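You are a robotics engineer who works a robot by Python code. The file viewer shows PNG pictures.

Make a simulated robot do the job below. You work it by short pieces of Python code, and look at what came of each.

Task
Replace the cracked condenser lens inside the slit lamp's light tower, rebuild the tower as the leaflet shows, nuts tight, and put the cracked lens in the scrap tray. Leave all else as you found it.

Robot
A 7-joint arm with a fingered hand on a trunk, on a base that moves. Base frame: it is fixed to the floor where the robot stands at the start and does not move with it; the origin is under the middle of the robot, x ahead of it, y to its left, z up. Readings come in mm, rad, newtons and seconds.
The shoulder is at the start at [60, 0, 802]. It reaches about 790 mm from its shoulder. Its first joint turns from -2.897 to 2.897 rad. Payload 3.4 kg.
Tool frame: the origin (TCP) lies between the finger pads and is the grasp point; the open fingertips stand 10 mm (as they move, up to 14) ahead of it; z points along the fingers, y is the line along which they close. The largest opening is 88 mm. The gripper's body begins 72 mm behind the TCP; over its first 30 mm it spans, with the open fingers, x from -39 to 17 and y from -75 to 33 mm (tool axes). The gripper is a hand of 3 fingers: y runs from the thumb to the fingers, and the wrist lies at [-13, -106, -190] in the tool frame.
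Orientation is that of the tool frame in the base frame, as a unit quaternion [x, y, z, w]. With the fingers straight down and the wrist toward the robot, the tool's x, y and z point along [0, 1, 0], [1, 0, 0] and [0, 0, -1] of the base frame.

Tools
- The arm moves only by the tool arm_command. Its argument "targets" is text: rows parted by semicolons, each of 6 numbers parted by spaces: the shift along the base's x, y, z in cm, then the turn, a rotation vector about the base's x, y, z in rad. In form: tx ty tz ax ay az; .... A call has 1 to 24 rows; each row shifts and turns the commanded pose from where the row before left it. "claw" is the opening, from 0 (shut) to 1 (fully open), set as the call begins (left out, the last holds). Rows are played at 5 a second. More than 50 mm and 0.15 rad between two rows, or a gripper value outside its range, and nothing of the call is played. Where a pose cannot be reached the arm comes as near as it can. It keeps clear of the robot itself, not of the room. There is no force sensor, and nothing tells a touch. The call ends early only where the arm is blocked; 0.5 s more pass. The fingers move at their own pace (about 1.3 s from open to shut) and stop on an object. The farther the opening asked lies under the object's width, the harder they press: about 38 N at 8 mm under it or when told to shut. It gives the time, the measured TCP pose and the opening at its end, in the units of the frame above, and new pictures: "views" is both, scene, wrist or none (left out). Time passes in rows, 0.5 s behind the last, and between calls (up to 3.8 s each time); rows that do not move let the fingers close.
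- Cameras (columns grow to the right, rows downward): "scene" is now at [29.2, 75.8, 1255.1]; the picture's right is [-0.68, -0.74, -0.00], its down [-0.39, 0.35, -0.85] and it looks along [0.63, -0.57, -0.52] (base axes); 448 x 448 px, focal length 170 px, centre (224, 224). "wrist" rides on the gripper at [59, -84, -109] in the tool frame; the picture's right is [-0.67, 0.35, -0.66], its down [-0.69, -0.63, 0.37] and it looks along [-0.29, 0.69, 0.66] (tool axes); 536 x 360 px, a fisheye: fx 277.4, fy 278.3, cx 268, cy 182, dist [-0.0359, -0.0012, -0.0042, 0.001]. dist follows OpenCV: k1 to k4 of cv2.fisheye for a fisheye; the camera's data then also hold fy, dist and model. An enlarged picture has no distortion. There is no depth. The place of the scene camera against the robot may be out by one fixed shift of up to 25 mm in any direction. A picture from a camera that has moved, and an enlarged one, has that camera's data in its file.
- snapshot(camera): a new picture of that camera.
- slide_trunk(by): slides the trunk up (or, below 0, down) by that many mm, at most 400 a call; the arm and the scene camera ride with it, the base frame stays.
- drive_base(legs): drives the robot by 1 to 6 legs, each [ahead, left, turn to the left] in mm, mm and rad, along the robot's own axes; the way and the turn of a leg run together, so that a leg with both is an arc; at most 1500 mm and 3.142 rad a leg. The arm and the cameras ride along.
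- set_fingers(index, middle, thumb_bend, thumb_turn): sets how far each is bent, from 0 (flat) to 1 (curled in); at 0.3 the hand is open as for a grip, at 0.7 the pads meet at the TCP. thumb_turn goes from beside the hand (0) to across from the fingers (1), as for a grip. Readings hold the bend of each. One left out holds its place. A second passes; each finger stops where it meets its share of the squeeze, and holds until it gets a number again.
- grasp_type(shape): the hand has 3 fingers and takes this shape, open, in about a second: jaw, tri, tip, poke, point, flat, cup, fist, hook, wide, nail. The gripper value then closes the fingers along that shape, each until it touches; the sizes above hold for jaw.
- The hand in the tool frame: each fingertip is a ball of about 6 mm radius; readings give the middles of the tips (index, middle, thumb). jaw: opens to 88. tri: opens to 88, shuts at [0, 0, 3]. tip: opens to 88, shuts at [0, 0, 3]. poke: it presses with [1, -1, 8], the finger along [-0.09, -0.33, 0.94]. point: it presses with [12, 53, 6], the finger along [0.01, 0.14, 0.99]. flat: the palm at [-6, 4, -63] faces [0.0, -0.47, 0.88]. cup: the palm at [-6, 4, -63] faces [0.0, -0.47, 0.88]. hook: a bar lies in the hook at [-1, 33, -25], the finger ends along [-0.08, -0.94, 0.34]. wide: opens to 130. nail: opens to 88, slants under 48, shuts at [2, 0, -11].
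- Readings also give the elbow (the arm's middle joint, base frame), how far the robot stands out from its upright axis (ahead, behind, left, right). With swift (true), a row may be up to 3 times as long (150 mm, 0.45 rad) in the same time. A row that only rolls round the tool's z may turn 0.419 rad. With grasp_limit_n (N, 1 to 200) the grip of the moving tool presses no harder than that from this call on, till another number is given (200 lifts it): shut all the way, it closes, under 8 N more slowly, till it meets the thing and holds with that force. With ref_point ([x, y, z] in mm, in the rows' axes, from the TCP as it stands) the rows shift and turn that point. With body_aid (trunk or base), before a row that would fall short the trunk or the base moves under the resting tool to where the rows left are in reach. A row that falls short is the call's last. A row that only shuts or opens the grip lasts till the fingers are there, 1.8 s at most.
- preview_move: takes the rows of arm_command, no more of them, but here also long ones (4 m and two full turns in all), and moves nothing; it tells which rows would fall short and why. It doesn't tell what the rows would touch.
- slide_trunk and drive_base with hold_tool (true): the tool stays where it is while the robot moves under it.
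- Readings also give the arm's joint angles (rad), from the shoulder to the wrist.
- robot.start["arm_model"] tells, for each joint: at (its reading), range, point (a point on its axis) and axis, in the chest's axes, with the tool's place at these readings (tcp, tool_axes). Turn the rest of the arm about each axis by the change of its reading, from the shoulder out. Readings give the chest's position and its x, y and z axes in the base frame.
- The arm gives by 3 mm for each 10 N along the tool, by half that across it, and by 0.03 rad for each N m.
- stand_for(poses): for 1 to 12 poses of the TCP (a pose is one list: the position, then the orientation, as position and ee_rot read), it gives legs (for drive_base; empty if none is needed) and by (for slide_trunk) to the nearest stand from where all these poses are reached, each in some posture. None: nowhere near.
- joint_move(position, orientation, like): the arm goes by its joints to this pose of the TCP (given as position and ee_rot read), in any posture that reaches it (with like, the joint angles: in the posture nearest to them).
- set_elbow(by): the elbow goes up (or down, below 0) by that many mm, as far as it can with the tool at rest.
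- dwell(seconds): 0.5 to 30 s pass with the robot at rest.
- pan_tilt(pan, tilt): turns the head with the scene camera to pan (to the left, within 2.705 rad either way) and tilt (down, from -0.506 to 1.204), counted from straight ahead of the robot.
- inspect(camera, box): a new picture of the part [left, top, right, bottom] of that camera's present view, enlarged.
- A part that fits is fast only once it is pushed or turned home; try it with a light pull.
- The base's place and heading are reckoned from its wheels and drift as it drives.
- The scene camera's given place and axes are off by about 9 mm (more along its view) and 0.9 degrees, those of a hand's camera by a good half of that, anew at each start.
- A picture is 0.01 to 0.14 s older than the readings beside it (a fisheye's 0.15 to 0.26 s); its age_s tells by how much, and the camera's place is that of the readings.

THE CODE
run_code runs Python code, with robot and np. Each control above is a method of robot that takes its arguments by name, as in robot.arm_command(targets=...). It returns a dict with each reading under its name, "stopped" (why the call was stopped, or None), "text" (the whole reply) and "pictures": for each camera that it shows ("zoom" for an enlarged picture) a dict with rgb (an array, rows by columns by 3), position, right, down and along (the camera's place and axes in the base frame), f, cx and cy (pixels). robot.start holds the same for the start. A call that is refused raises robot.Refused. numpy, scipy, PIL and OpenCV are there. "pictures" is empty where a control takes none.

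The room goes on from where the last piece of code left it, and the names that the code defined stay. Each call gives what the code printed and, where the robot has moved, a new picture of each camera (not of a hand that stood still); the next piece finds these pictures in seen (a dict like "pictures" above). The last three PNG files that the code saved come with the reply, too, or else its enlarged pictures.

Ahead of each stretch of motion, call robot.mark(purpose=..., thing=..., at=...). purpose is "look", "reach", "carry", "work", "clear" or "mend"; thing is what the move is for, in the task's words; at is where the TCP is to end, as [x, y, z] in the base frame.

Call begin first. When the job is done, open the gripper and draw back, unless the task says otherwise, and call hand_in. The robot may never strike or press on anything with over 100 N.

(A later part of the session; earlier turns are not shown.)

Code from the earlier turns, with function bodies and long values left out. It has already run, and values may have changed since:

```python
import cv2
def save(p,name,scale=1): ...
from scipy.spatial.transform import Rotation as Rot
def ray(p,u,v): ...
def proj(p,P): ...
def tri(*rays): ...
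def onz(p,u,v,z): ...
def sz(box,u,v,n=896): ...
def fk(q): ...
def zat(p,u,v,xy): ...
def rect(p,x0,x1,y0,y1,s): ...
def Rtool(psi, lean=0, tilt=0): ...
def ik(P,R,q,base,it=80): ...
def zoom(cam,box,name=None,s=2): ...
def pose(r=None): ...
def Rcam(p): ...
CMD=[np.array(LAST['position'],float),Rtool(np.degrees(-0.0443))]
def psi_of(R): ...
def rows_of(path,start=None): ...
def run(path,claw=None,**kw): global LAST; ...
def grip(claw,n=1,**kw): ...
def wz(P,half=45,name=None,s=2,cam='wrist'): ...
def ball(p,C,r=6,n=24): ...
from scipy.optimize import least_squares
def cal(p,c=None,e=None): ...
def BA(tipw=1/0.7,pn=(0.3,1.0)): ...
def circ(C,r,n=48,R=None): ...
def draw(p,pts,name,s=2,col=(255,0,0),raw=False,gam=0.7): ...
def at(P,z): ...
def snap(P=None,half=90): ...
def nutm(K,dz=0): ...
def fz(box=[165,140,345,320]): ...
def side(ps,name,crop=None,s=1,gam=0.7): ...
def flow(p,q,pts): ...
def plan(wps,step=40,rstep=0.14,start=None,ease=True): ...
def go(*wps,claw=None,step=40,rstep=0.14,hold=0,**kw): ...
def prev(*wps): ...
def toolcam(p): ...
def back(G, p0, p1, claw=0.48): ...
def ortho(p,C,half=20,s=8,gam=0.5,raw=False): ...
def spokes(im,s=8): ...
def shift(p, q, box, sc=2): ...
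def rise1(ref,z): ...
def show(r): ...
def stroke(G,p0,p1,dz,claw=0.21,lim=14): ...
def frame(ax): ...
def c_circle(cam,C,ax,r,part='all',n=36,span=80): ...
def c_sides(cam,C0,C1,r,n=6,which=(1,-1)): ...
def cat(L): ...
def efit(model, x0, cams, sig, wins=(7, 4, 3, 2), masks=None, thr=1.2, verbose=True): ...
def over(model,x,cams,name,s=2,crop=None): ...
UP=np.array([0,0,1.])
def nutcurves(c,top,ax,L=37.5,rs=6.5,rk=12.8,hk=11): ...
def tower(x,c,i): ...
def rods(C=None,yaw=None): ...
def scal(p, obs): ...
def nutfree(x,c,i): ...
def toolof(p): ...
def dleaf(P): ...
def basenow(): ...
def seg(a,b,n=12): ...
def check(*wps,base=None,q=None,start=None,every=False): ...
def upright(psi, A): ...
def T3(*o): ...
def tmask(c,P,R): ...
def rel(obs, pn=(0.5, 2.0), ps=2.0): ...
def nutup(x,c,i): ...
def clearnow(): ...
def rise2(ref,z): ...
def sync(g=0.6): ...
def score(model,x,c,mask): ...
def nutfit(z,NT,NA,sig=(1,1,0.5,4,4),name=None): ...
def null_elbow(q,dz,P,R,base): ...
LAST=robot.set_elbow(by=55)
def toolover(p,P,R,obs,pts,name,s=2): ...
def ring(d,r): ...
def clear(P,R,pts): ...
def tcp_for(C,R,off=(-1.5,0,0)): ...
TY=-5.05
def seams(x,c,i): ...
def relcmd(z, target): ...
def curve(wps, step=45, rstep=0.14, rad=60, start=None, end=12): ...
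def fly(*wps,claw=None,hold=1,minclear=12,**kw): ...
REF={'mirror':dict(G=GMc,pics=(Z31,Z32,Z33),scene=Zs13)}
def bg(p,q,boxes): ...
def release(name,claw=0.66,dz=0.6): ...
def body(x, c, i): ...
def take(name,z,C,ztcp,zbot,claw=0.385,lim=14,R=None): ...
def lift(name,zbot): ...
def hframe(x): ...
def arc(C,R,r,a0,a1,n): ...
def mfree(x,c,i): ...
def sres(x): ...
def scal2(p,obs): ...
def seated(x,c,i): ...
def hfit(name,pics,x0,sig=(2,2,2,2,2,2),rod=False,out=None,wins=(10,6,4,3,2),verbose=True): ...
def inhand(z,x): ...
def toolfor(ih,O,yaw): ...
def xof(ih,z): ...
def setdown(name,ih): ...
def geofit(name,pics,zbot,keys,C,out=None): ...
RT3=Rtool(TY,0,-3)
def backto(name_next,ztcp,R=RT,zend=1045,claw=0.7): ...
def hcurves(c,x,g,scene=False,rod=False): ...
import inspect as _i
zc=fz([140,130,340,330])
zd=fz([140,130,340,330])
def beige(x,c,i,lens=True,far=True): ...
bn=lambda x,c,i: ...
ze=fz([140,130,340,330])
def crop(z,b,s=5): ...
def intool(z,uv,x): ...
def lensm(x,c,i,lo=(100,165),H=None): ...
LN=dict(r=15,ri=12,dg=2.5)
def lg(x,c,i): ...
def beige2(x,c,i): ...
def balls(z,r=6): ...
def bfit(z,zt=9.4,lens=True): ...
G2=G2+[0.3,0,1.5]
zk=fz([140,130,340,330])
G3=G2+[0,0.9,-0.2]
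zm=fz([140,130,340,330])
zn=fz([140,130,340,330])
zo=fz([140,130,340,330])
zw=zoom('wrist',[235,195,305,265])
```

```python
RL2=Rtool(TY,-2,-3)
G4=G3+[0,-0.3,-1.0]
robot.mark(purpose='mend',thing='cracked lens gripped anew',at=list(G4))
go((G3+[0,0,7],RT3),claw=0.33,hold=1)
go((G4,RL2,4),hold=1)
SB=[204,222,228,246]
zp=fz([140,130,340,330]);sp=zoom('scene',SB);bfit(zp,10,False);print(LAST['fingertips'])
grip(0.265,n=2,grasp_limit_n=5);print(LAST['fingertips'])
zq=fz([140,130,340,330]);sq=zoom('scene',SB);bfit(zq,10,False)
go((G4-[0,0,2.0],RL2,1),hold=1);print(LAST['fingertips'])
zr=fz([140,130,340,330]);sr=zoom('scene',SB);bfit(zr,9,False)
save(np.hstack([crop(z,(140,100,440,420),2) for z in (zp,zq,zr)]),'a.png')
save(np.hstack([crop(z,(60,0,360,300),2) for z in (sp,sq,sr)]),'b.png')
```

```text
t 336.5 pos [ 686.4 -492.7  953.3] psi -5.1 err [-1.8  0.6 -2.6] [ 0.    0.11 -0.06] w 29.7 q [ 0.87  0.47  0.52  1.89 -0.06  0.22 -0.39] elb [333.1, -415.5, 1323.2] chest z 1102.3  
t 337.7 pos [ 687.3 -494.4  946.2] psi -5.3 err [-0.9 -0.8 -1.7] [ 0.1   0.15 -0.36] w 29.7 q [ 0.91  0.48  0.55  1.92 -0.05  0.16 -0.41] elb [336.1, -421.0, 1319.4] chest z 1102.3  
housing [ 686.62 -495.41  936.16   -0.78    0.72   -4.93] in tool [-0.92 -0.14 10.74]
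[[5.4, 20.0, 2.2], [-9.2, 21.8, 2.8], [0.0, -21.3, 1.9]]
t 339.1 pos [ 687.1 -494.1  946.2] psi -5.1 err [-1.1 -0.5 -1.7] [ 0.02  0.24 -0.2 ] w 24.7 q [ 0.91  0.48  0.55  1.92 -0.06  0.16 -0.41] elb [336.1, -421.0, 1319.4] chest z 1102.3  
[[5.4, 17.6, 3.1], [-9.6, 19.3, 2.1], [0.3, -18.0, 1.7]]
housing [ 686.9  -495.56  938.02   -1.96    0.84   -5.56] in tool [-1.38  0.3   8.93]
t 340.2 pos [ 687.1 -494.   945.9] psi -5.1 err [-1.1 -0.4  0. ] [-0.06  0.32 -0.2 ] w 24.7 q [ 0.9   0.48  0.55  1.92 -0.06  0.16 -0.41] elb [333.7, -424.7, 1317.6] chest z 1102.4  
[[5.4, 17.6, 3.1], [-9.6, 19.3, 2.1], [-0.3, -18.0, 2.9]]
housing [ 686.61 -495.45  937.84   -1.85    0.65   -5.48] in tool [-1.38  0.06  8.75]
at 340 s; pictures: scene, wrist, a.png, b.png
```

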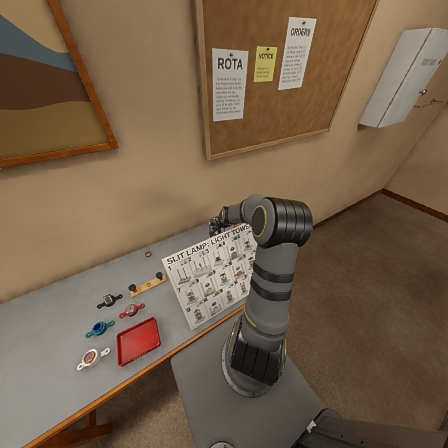

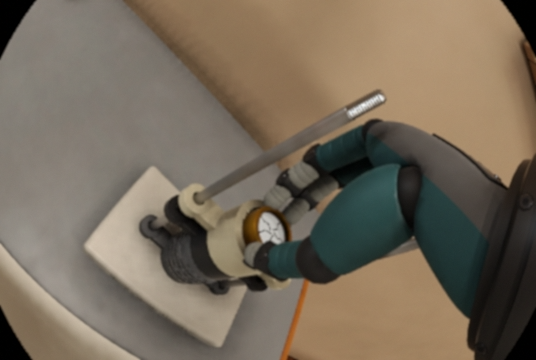

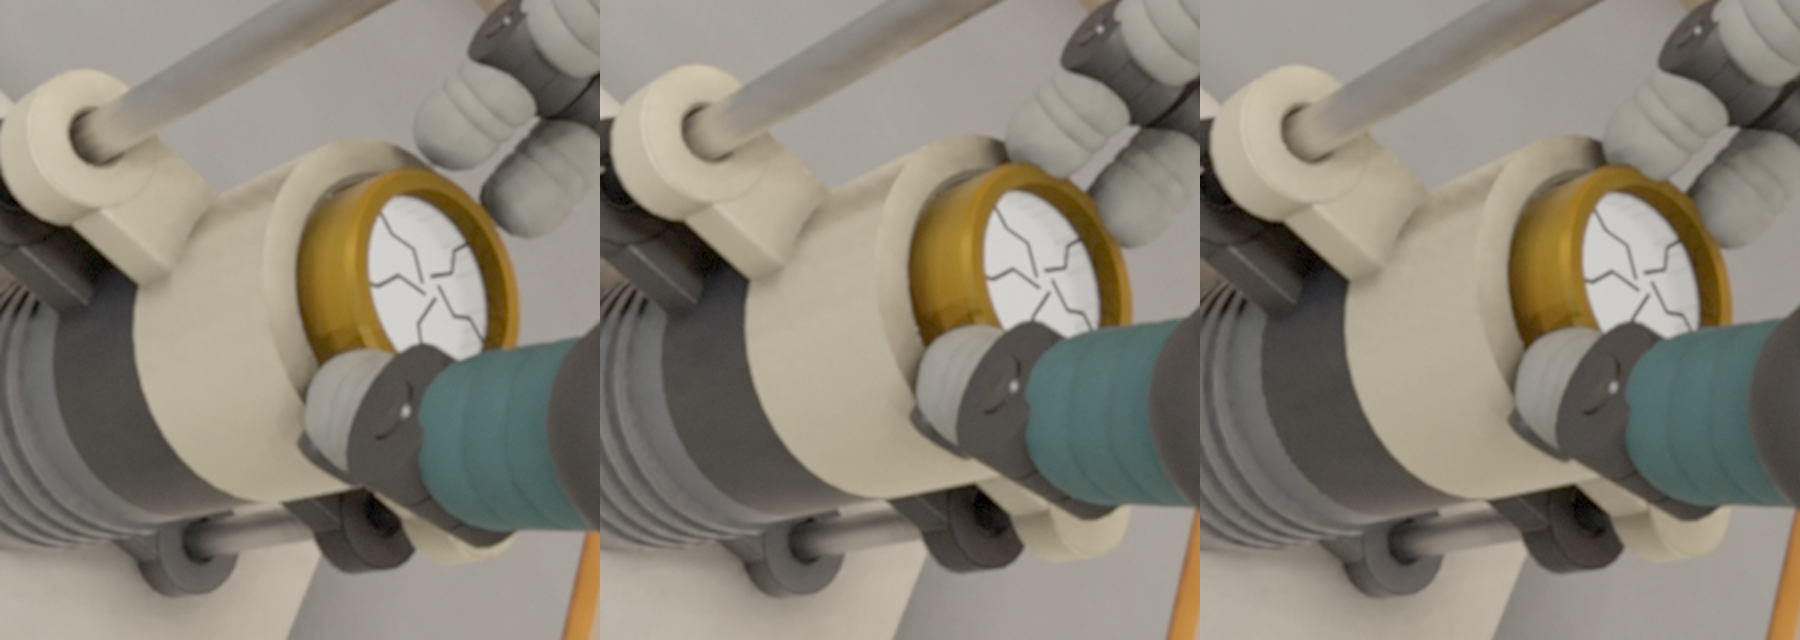

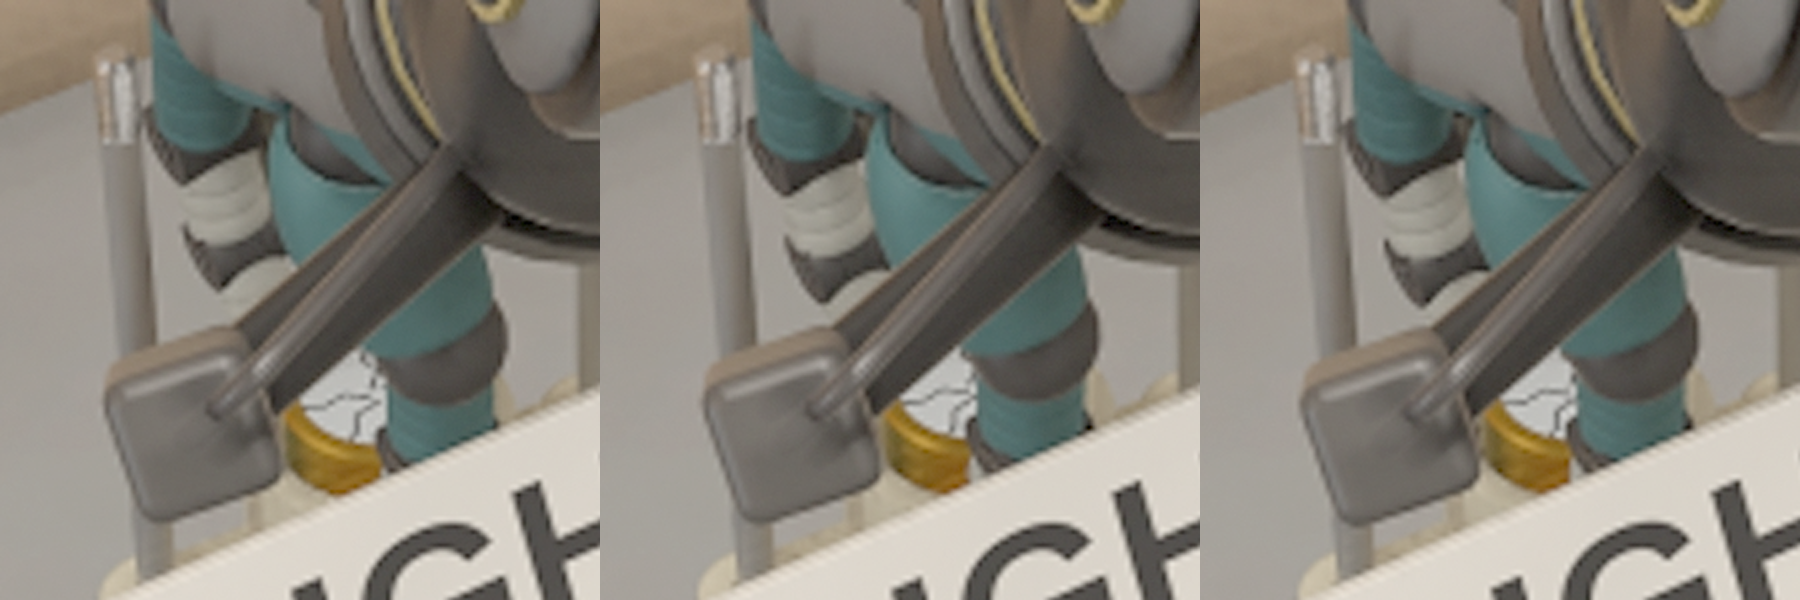

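```python
grip(0.215,n=2,grasp_limit_n=7);print(LAST['fingertips'])
zs1=fz([140,130,340,330]);bfit(zs1,9,False)
robot.mark(purpose='carry',thing='cracked lens',at=[500,-48,840])
go((G4+[0,0,7],RL2,3),hold=1);print(LAST['fingertips'])
zt=fz([140,130,340,330]);bfit(zt,17,False)
save(np.hstack([crop(z,(140,100,440,420),2) for z in (zr,zs1,zt)]),'a.png')
```

```text
t 340.8 pos [ 686.9 -494.   945.8] psi -5.1 err [-1.3 -0.4 -0.1] [ 0.1   0.32 -0.2 ] w 24.4 q [ 0.9   0.48  0.55  1.92 -0.06  0.16 -0.41] elb [333.7, -424.7, 1317.6] chest z 1102.3  
[[5.4, 17.6, 3.1], [-8.7, 19.0, 3.0], [-0.4, -18.2, 2.3]]
housing [ 686.85 -495.75  937.78   -1.92    0.59   -5.47] in tool [-1.62  0.59  8.8 ]
t 342.1 pos [ 687.5 -493.3  952.1] psi -5.0 err [-0.7  0.3 -2.8] [ 0.09  0.16 -0.03] w 23.7 q [ 0.92  0.47  0.56  1.92 -0.05  0.18 -0.41] elb [331.7, -417.6, 1320.5] chest z 1102.3  
[[5.4, 17.6, 3.1], [-8.7, 19.0, 3.0], [-0.3, -16.5, 3.6]]
housing [ 687.65 -495.96  938.04   -2.18    2.01   -5.71] in tool [-1.09  0.42 15.14]
at 342 s; pictures: scene, wrist, a.png
```

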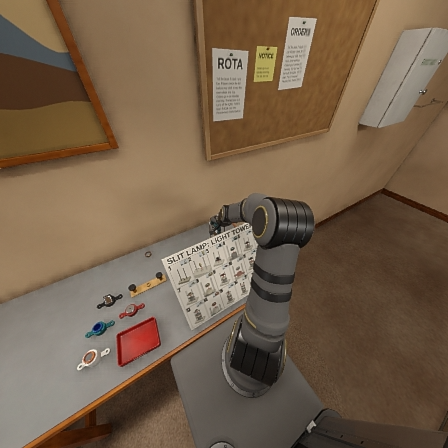

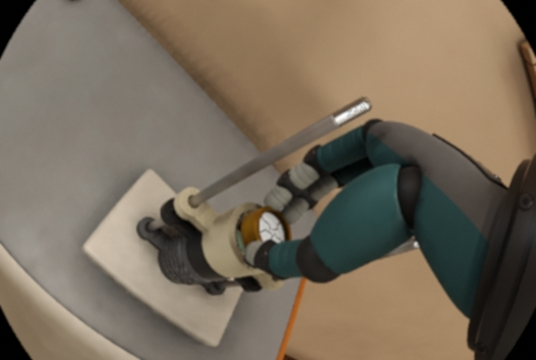

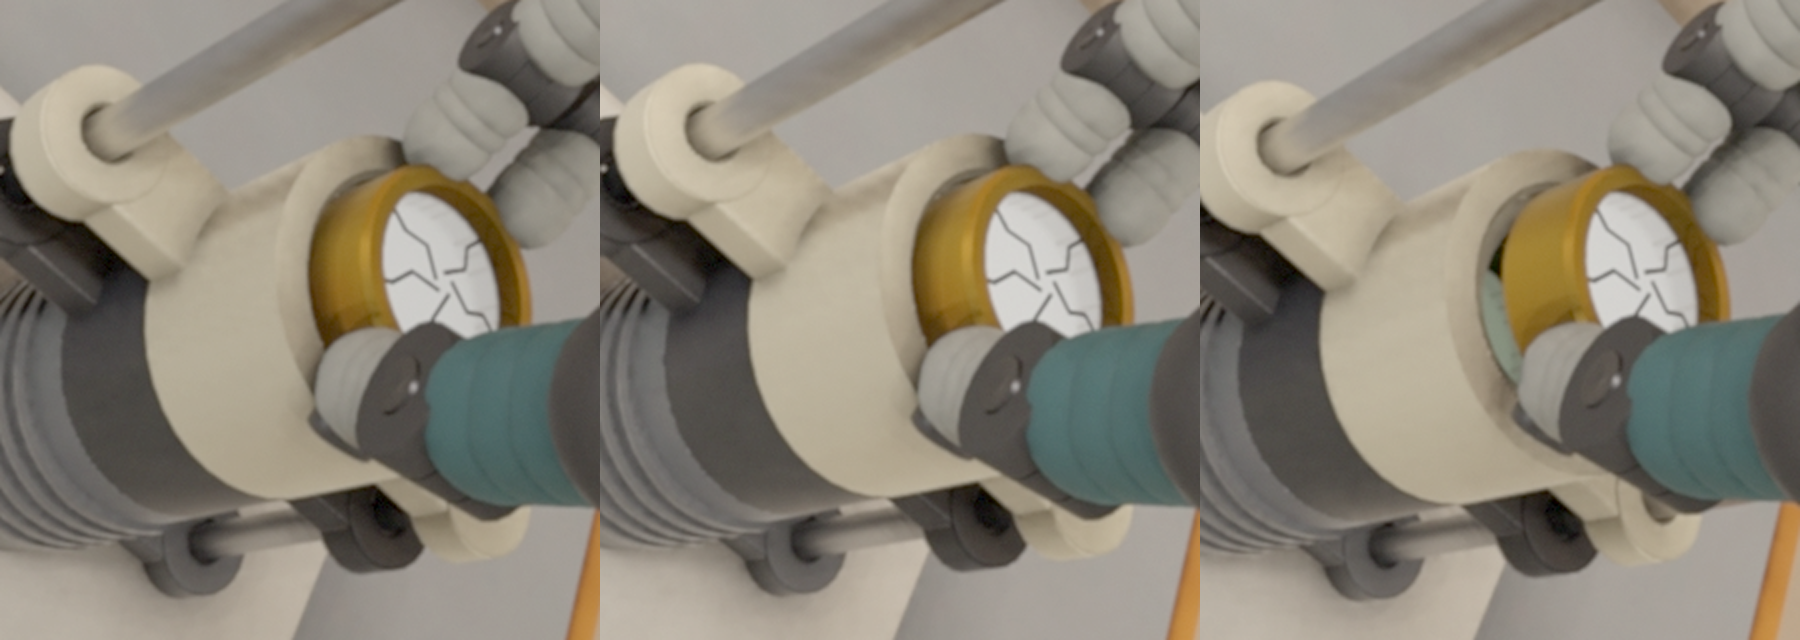

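```python
zt2=zoom('wrist',[215,195,305,285]);zt2['tips']=LAST['fingertips'];zt2['cmd']=[CMD[0].copy(),CMD[1].copy()]
REF['cracked'].update(G=G4.copy(),R=RL2,pics=[zc,zd,ze,zp,zr,zt,zt2])
go((G4+[0,0,60],RT3),step=14,hold=1);print(LAST['fingertips'])
zu=fz([140,130,340,330]);su=zoom('scene',[200,205,234,239]);REF['cracked']['pics'].append(zu)
def gam(z,s=2): return cv2.resize((255*(z['rgb']/255.)**0.6).astype(np.uint8),None,fx=s,fy=s,interpolation=cv2.INTER_CUBIC)
save(gam(zt2),'a.png');save(gam(zu),'b.png')
```

```text
t 343.9 pos [ 688.2 -493.7 1006.2] psi -5.1 err [-0.  -0.1 -1.7] [-0.16 -0.05 -0.05] w 18.7 q [ 0.94  0.36  0.59  1.85 -0.02  0.36 -0.4 ] elb [314.9, -396.3, 1336.4] chest z 1102.3  
[[5.1, 11.4, 2.2], [-9.2, 15.5, 1.9], [1.2, -9.0, 1.4]]
at 344 s; pictures: scene, wrist, a.png, b.png
```

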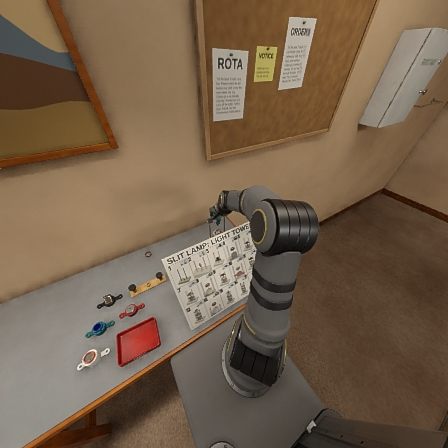

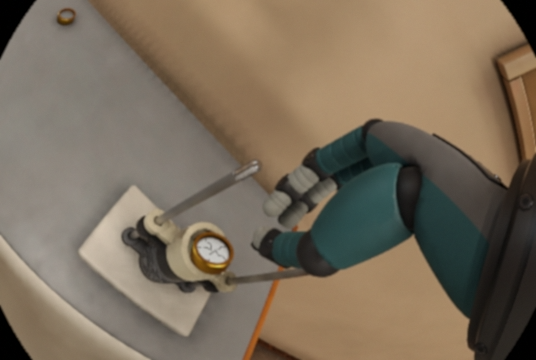

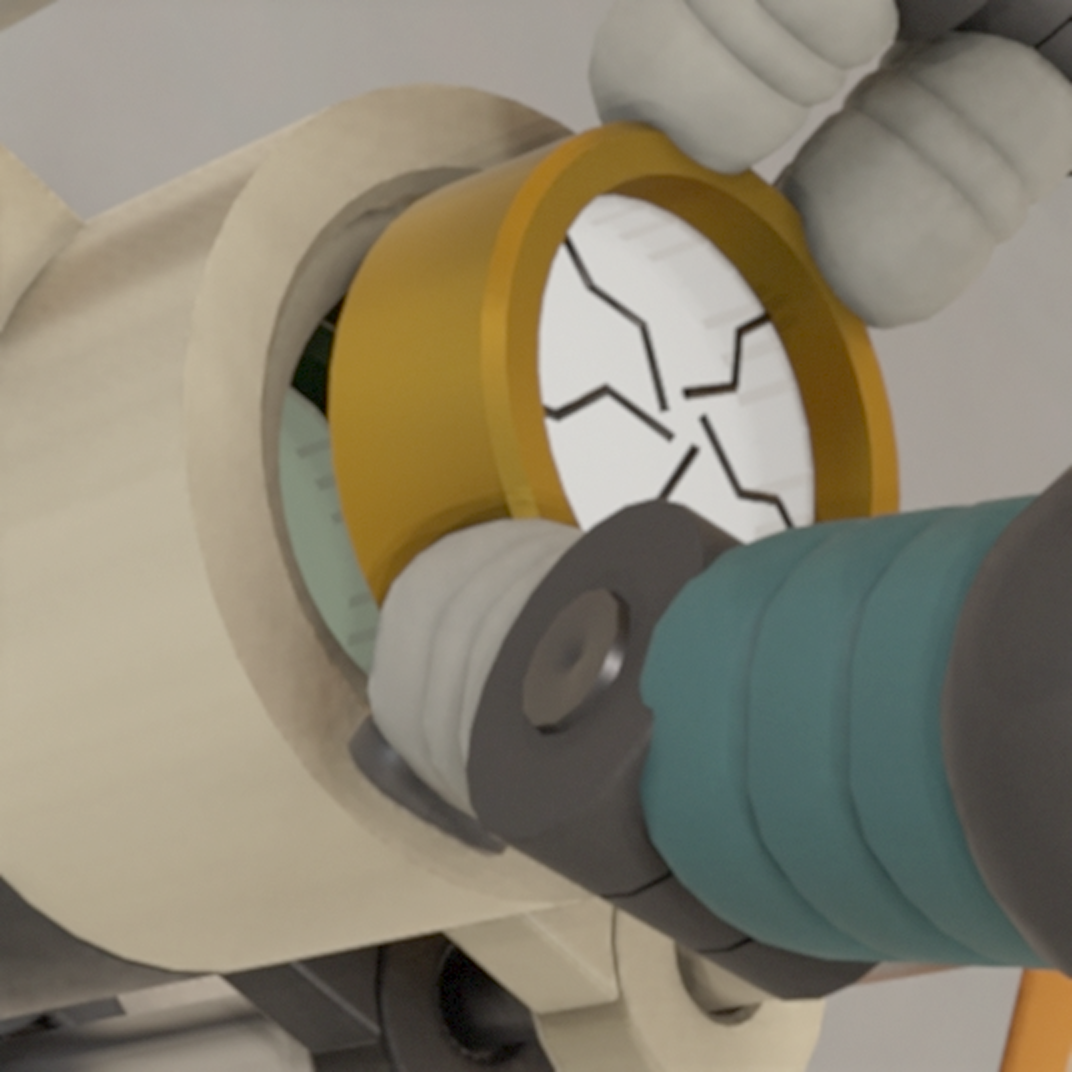

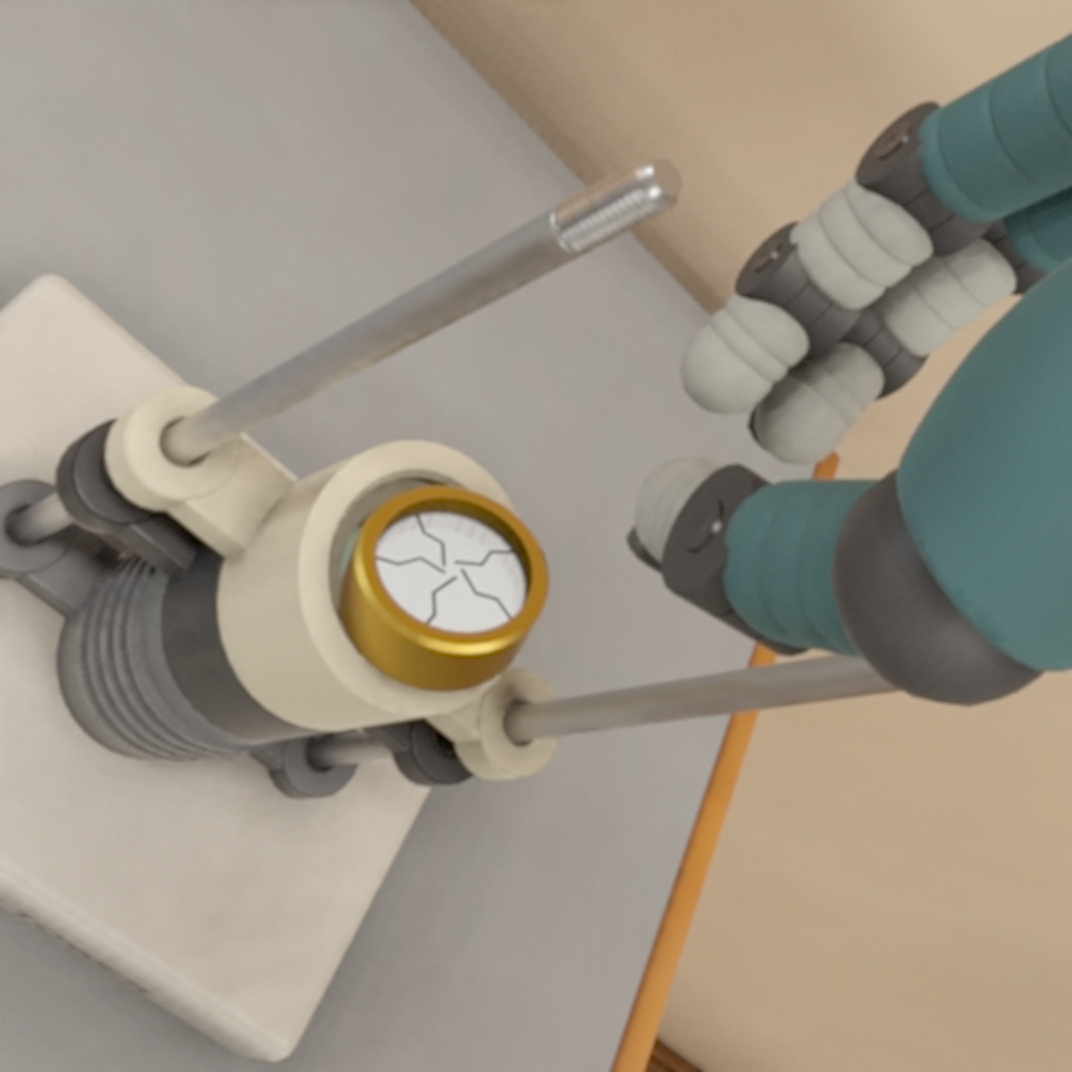

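```python
zv=zoom('wrist',[170,205,260,295]);save(gam(zv),'a.png')
sv=zoom('scene',[204,220,232,248]);save(gam(sv),'b.png')
```

```text
at 344 s; pictures: a.png, b.png
```

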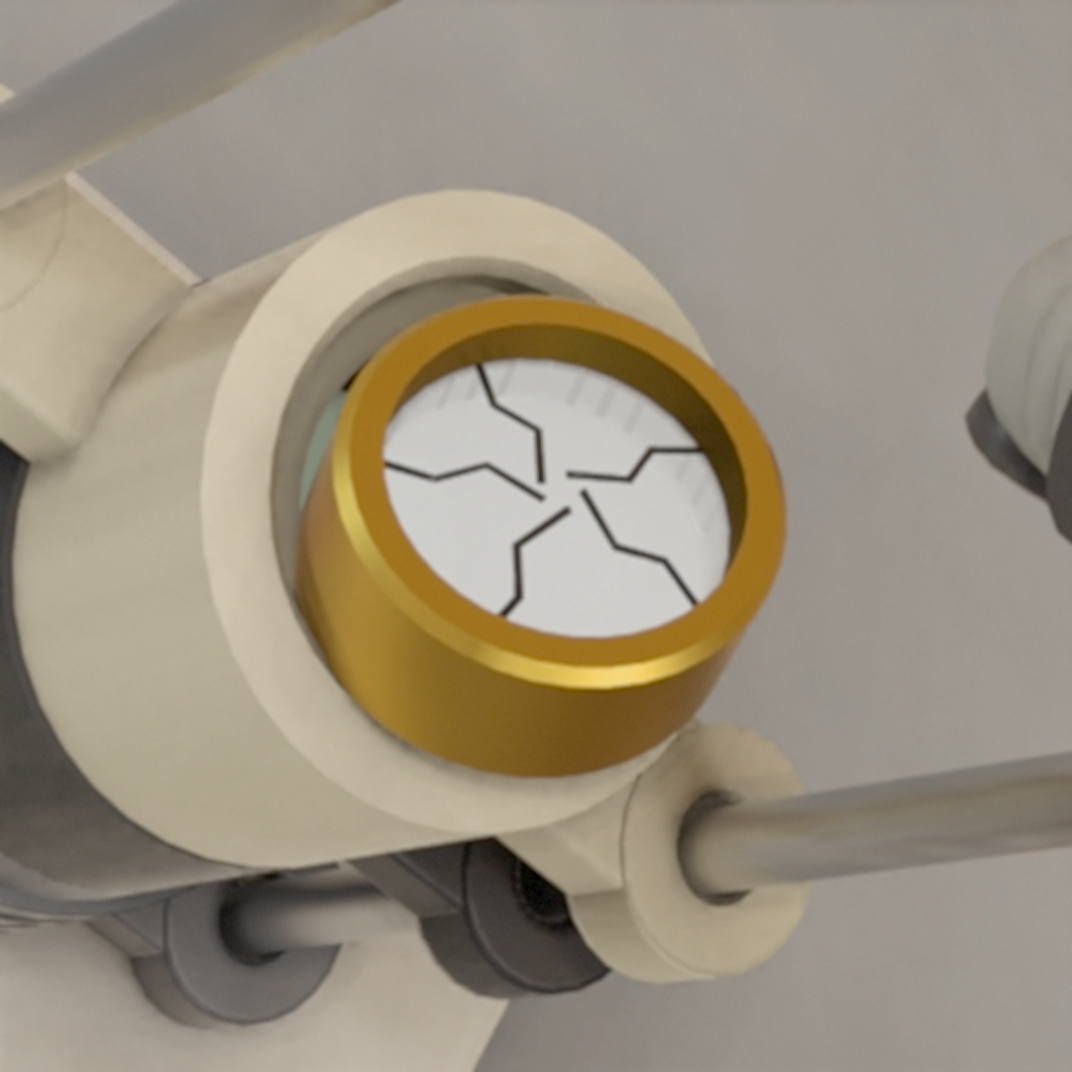

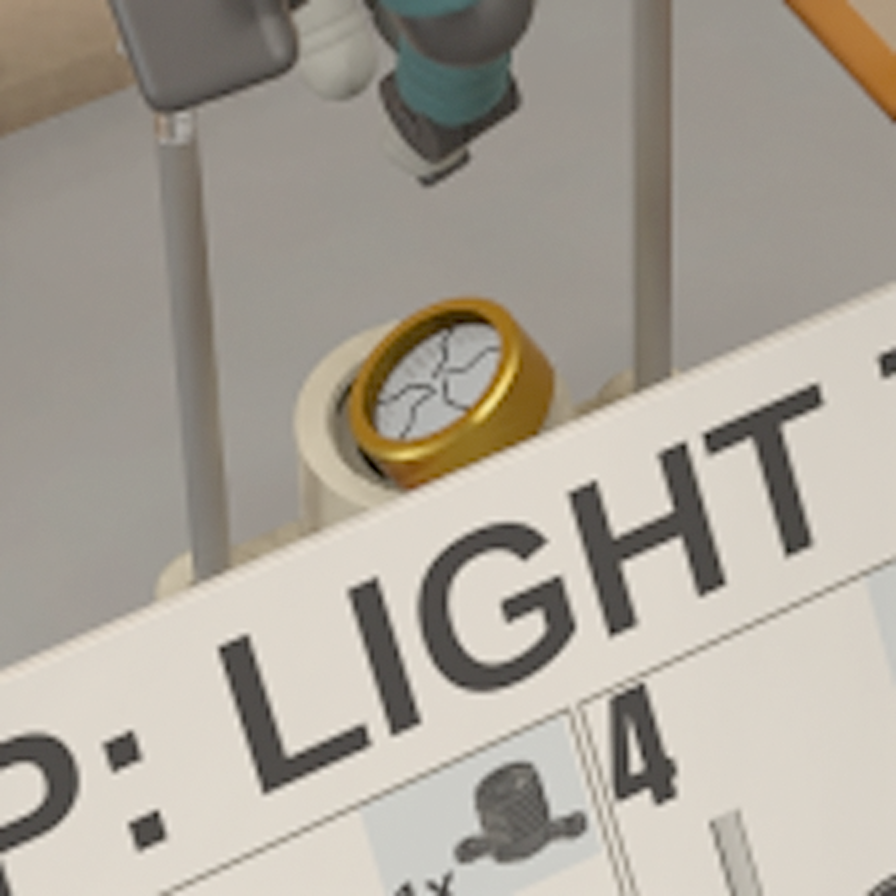

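```python
def lens_curves(c,x,g=None,parts='all'):
    g=g or LN;O,R=hframe(np.r_[x[:5],0]);a=R[:,2]
    L=[c_circle(c,O,a,g['ri'],'all',36),c_circle(c,O-g['dg']*a,a,g['ri'],'far',30,60),c_circle(c,O-.4*a,a,g['r']-.35,'far',30,65),c_circle(c,O-g['ch']*a,a,g['r'],'near',24,60),c_sides(c,O-2*a,O-8*a,g['r'],4)]
    if parts=='all': L+=[c_circle(c,O-g['H']*a,a,g['r'],(-25,60) if BSIDE>0 else (-60,25),40)]
    return cat(L)
LN=dict(r=15,ri=12.1,dg=4,ch=.8,H=12);BSIDE=1
cv=cal(zv)
def seat(x,c,i):
    O=np.r_[x[:3]];R=Rot.from_euler('z',x[3],degrees=True).as_matrix();Hb=27.4
    E2=O-38.3*R[:,1]+(8.8-Hb)*UP
    return cat([arc(O-.3*UP,R,20.94,-15,215,40),arc(O,R,x[4],35,165,24),arc(O-(Hb-.3)*UP,R,20.94,120,190,12),arc(E2,R,3.96,30,240,12),arc(E2-.3*UP,R,9.1,-80,20,10),arc(E2-.3*UP,R,9.1,110,230,10),c_sides(c,E2+12*UP,E2+40*UP,3,6)])
xs=efit(seat,[687,-495,936,-5.3,15.64],[cv],[2,2,2,2,.5],wins=(25,15,9,6,4,3))
# first guess of the lens from picked points of its inner top edge
pts=np.array([(385,455),(420,372),(530,326),(660,360),(747,505),(715,590),(600,637),(470,598)])/2
def r0(x):
    O,R=hframe(np.r_[x,0]);uv=proj(cv,c_circle(cv,O,R[:,2],12.1,'all',720)[0])
    return np.r_[[np.linalg.norm(uv-p,axis=1).min() for p in pts],(x[2]-947)*.3]
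x0=least_squares(r0,[687,-496,947,-30,10],diff_step=None,x_scale=[1,1,1,5,5],jac='3-point').x;print(x0)
def lg(x,c,i):
    LN.update(ri=x[5],dg=x[6],H=x[7]);return lens_curves(c,x)
for BSIDE in (1,-1):
    xl=efit(lg,np.r_[x0,12.1,4,12],[cv],[2,2,2,6,6,.3,.5,2],wins=(15,10,6,4,3))
    over(lambda x,c,i:cat([lg(xl,c,i),seat(xs,c,i)]),xl,[cv],'a.png' if BSIDE>0 else 'b.png',2)
```

```text
fit [ 687.63 -495.16  936.69   -4.54   16.38] sd [0.06 0.05 0.12 0.05 0.03] rms 0.67 n 114
[ 688.12148637 -495.53795385  944.73116359  -45.22897854   27.0105833 ]
fit [ 687.66 -495.07  945.59  -43.56   26.22   12.05    3.85   11.23] sd [0.14 0.14 0.29 0.32 0.36 0.03 0.07 0.11] rms 0.48 n 95
fit [ 687.63 -495.05  945.63  -43.51   26.27   12.04    3.84   11.42] sd [0.14 0.14 0.29 0.32 0.36 0.03 0.07 0.12] rms 0.55 n 95
at 344 s; pictures: a.png, b.png
```

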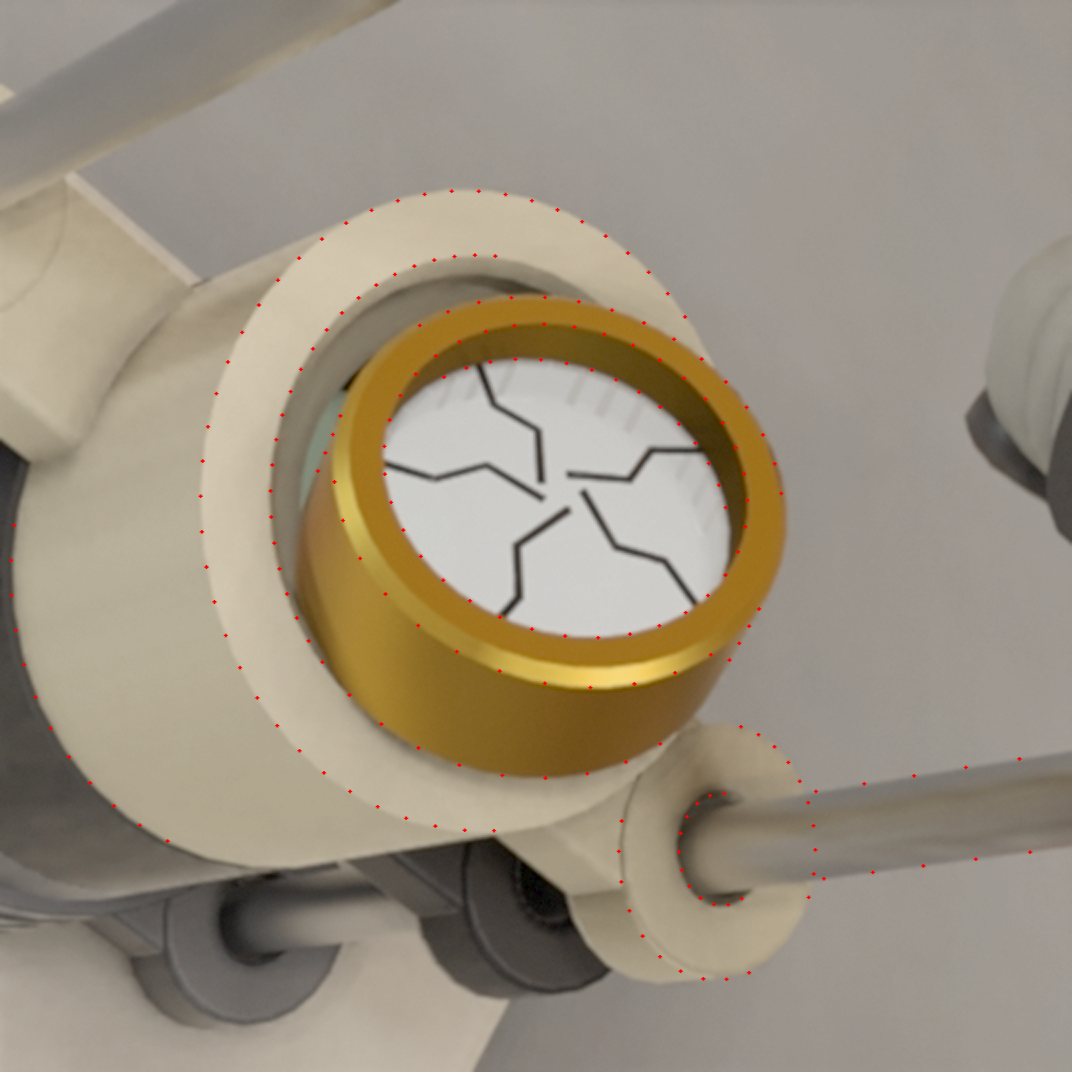

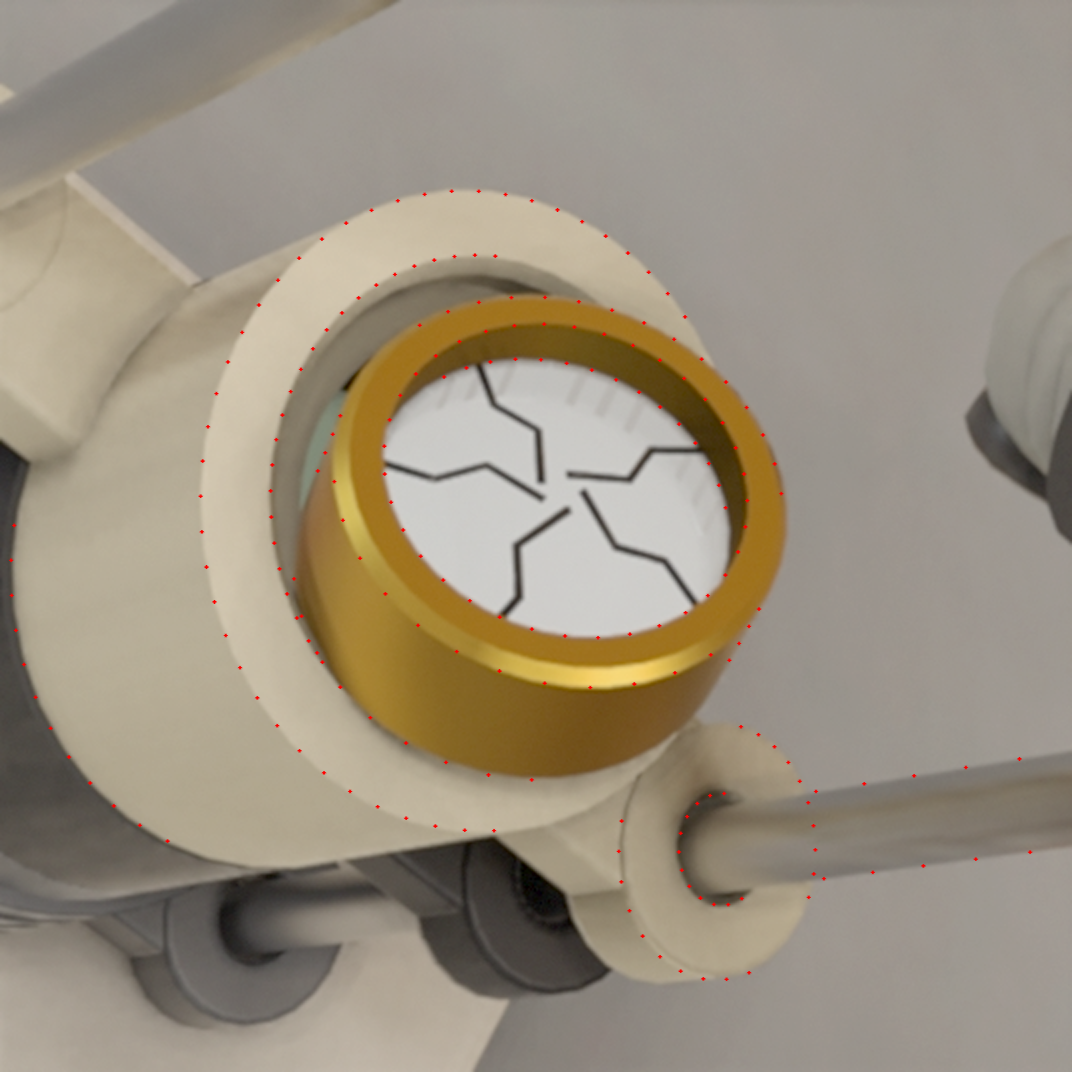

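```python
robot.mark(purpose='mend',thing='cracked lens, gripped anew with the nails',at=[686,-498,938])
LAST=robot.grasp_type(shape='nail');print(LAST['fingertips'],LAST['text'][:300])
RN=Rtool(-22,0,-7)
check(([686.5,-497,980],RN));check(([685.5,-497,936],RN))
go(([686.5,-497,985],RN),claw=0.45,step=8,rstep=0.08,hold=2);print(LAST['fingertips'])
zw=fz([150,110,370,330]);save(gam(zw),'a.png')
sw=zoom('scene',[198,205,238,245]);save(gam(sw),'b.png')
```

```text
[[0.1, 49.8, 2.4], [-6.6, -1.9, -38.0], [0.2, -49.4, 1.9]] time_s: 344.8
position: [688.1, -493.8, 1006.2]
ee_rot: [0.738, 0.675, -0.019, 0.019]
gripper_width: 76.8
shape: nail
bend: [0.32, 0.92, 0.34, 0.98]
fingertips: [[0.1, 49.8, 2.4], [-6.6, -1.9, -38.0], [0.2, -49.4, 1.9]]
joint angles: [0.935, 0.365, 0.592, 1.847, -0.021, 0.363, -0.396]
elbow: [314.9,
{'upper': 243, 'fore': 49, 'wrist': 40, 'cam': 35, 'palm': 59, 'fing': 78, '-err': 0, 'q6': 27, 'q4': 188} end q [ 0.34  0.34  0.02  1.91 -0.44  0.27  0.36] elbow [ 345. -354. 1337.]
{'upper': 239, 'fore': 11, 'wrist': 14, 'cam': 30, 'palm': 57, 'fing': 82, '-err': 0, 'q6': 14, 'q4': 189} end q [ 0.19  0.44 -0.15  1.94 -0.4   0.14  0.37] elbow [ 371. -348. 1324.]
t 346.6 pos [ 686.3 -497.9  983.9] psi -21.9 err [-0.2 -0.9 -1.1] [ 0.09 -0.3   0.13] w 39.9 q [ 0.35  0.33  0.04  1.9  -0.42  0.28  0.35] elb [343.3, -356.3, 1337.8] chest z 1102.3  
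[[0.8, 25.8, -10.2], [-7.2, -2.9, -40.5], [-0.5, -25.8, -11.5]]
at 347 s; pictures: scene, wrist, a.png, b.png
```

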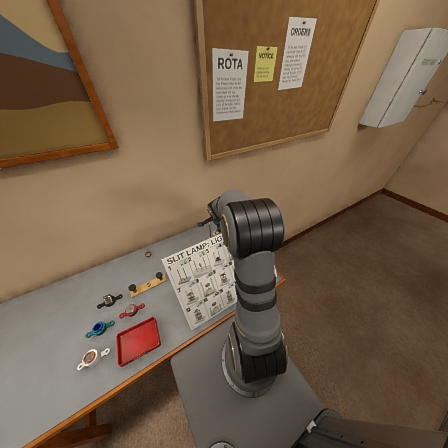

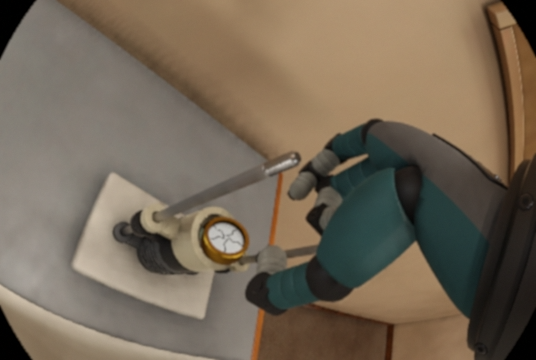

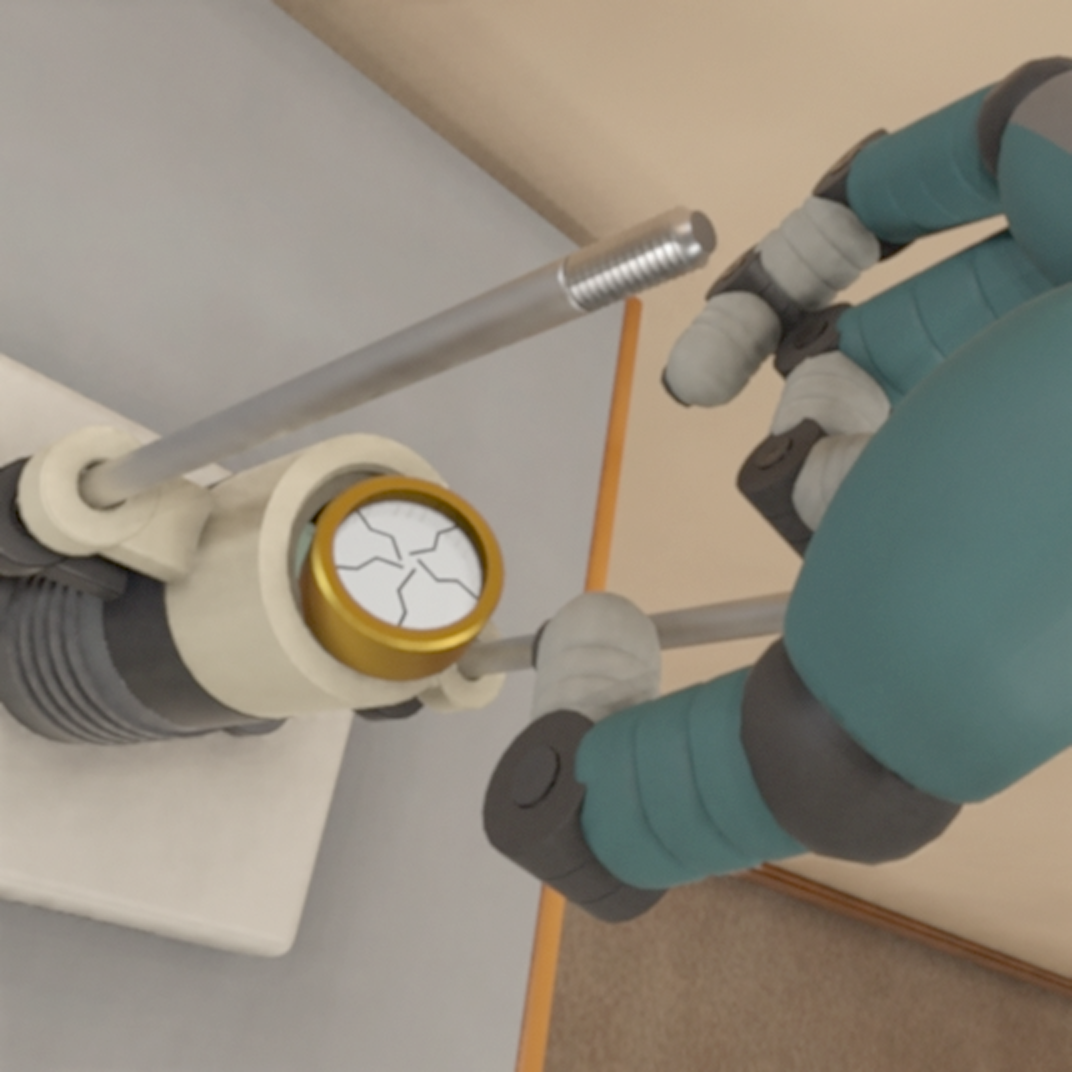

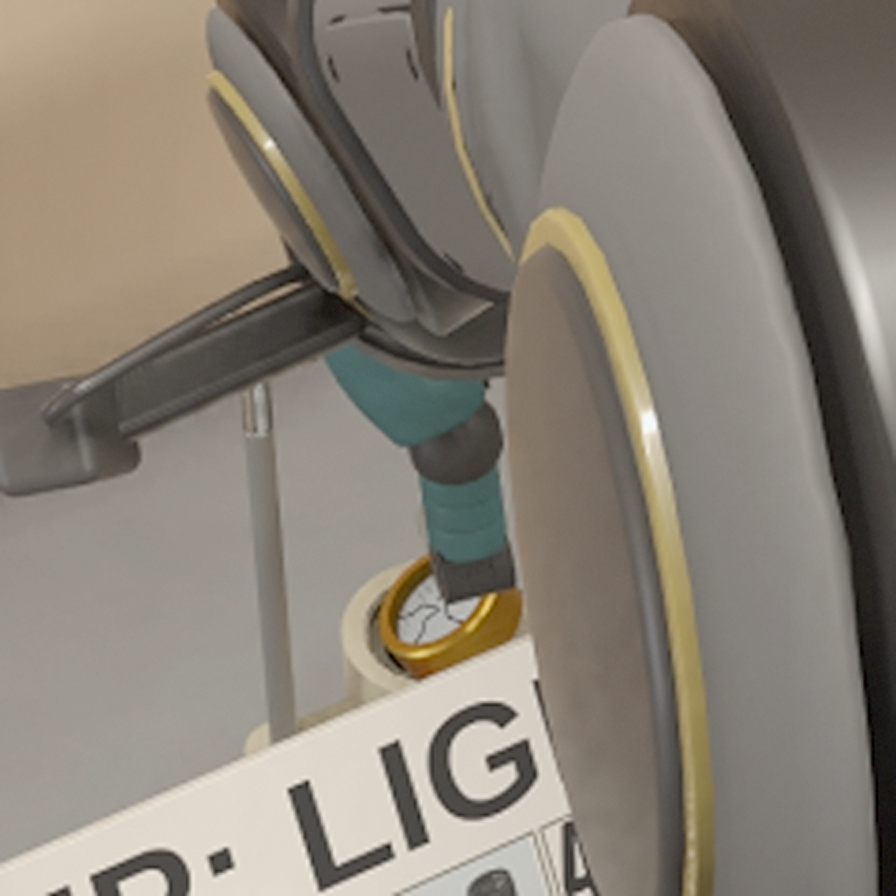

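```python
zx=zoom('wrist',[235,165,325,295]);zx['tips']=LAST['fingertips']
over(lambda x_,c,i:balls(zx),0,[cal(zx)],'a.png',2)
cw=cal(zw)
LN.update(ri=12.05,dg=3.85,H=11.3);BSIDE=1
xl2=efit(lambda x,c,i:lens_curves(c,x),xl[:5],[cw],[2,2,2,3,3],wins=(15,10,6,4,3))
def seat2(x,c,i):
    O=np.r_[x[:3]];R=Rot.from_euler('z',x[3],degrees=True).as_matrix();Hb=27.4
    E=O+38.3*R[:,1]+(8.8-Hb)*UP
    return cat([arc(O-.3*UP,R,20.94,5,205,40),arc(O,R,16.38,35,155,24),arc(O-(Hb-.3)*UP,R,20.94,120,190,12),arc(E,R,3.96,60,230,12),arc(E-.3*UP,R,9.1,20,200,16),c_sides(c,E+12*UP,E+80*UP,3,8)])
xs2=efit(seat2,xs[:4],[cw],[2,2,2,2],wins=(15,9,6,4,3))
over(lambda x,c,i:cat([lens_curves(c,xl2),seat2(xs2,c,i)]),0,[cw],'b.png',2);print(toolof(zw)[0])
```

```text
fit [ 687.48 -495.12  947.3   -43.96   24.62] sd [0.14 0.28 0.38 0.82 0.71] rms 0.63 n 94
fit [ 687.64 -495.33  938.11   -4.41] sd [0.11 0.13 0.29 0.11] rms 0.6 n 117
[ 685.90037838 -496.6591151   985.04025073]
at 347 s; pictures: a.png, b.png
```

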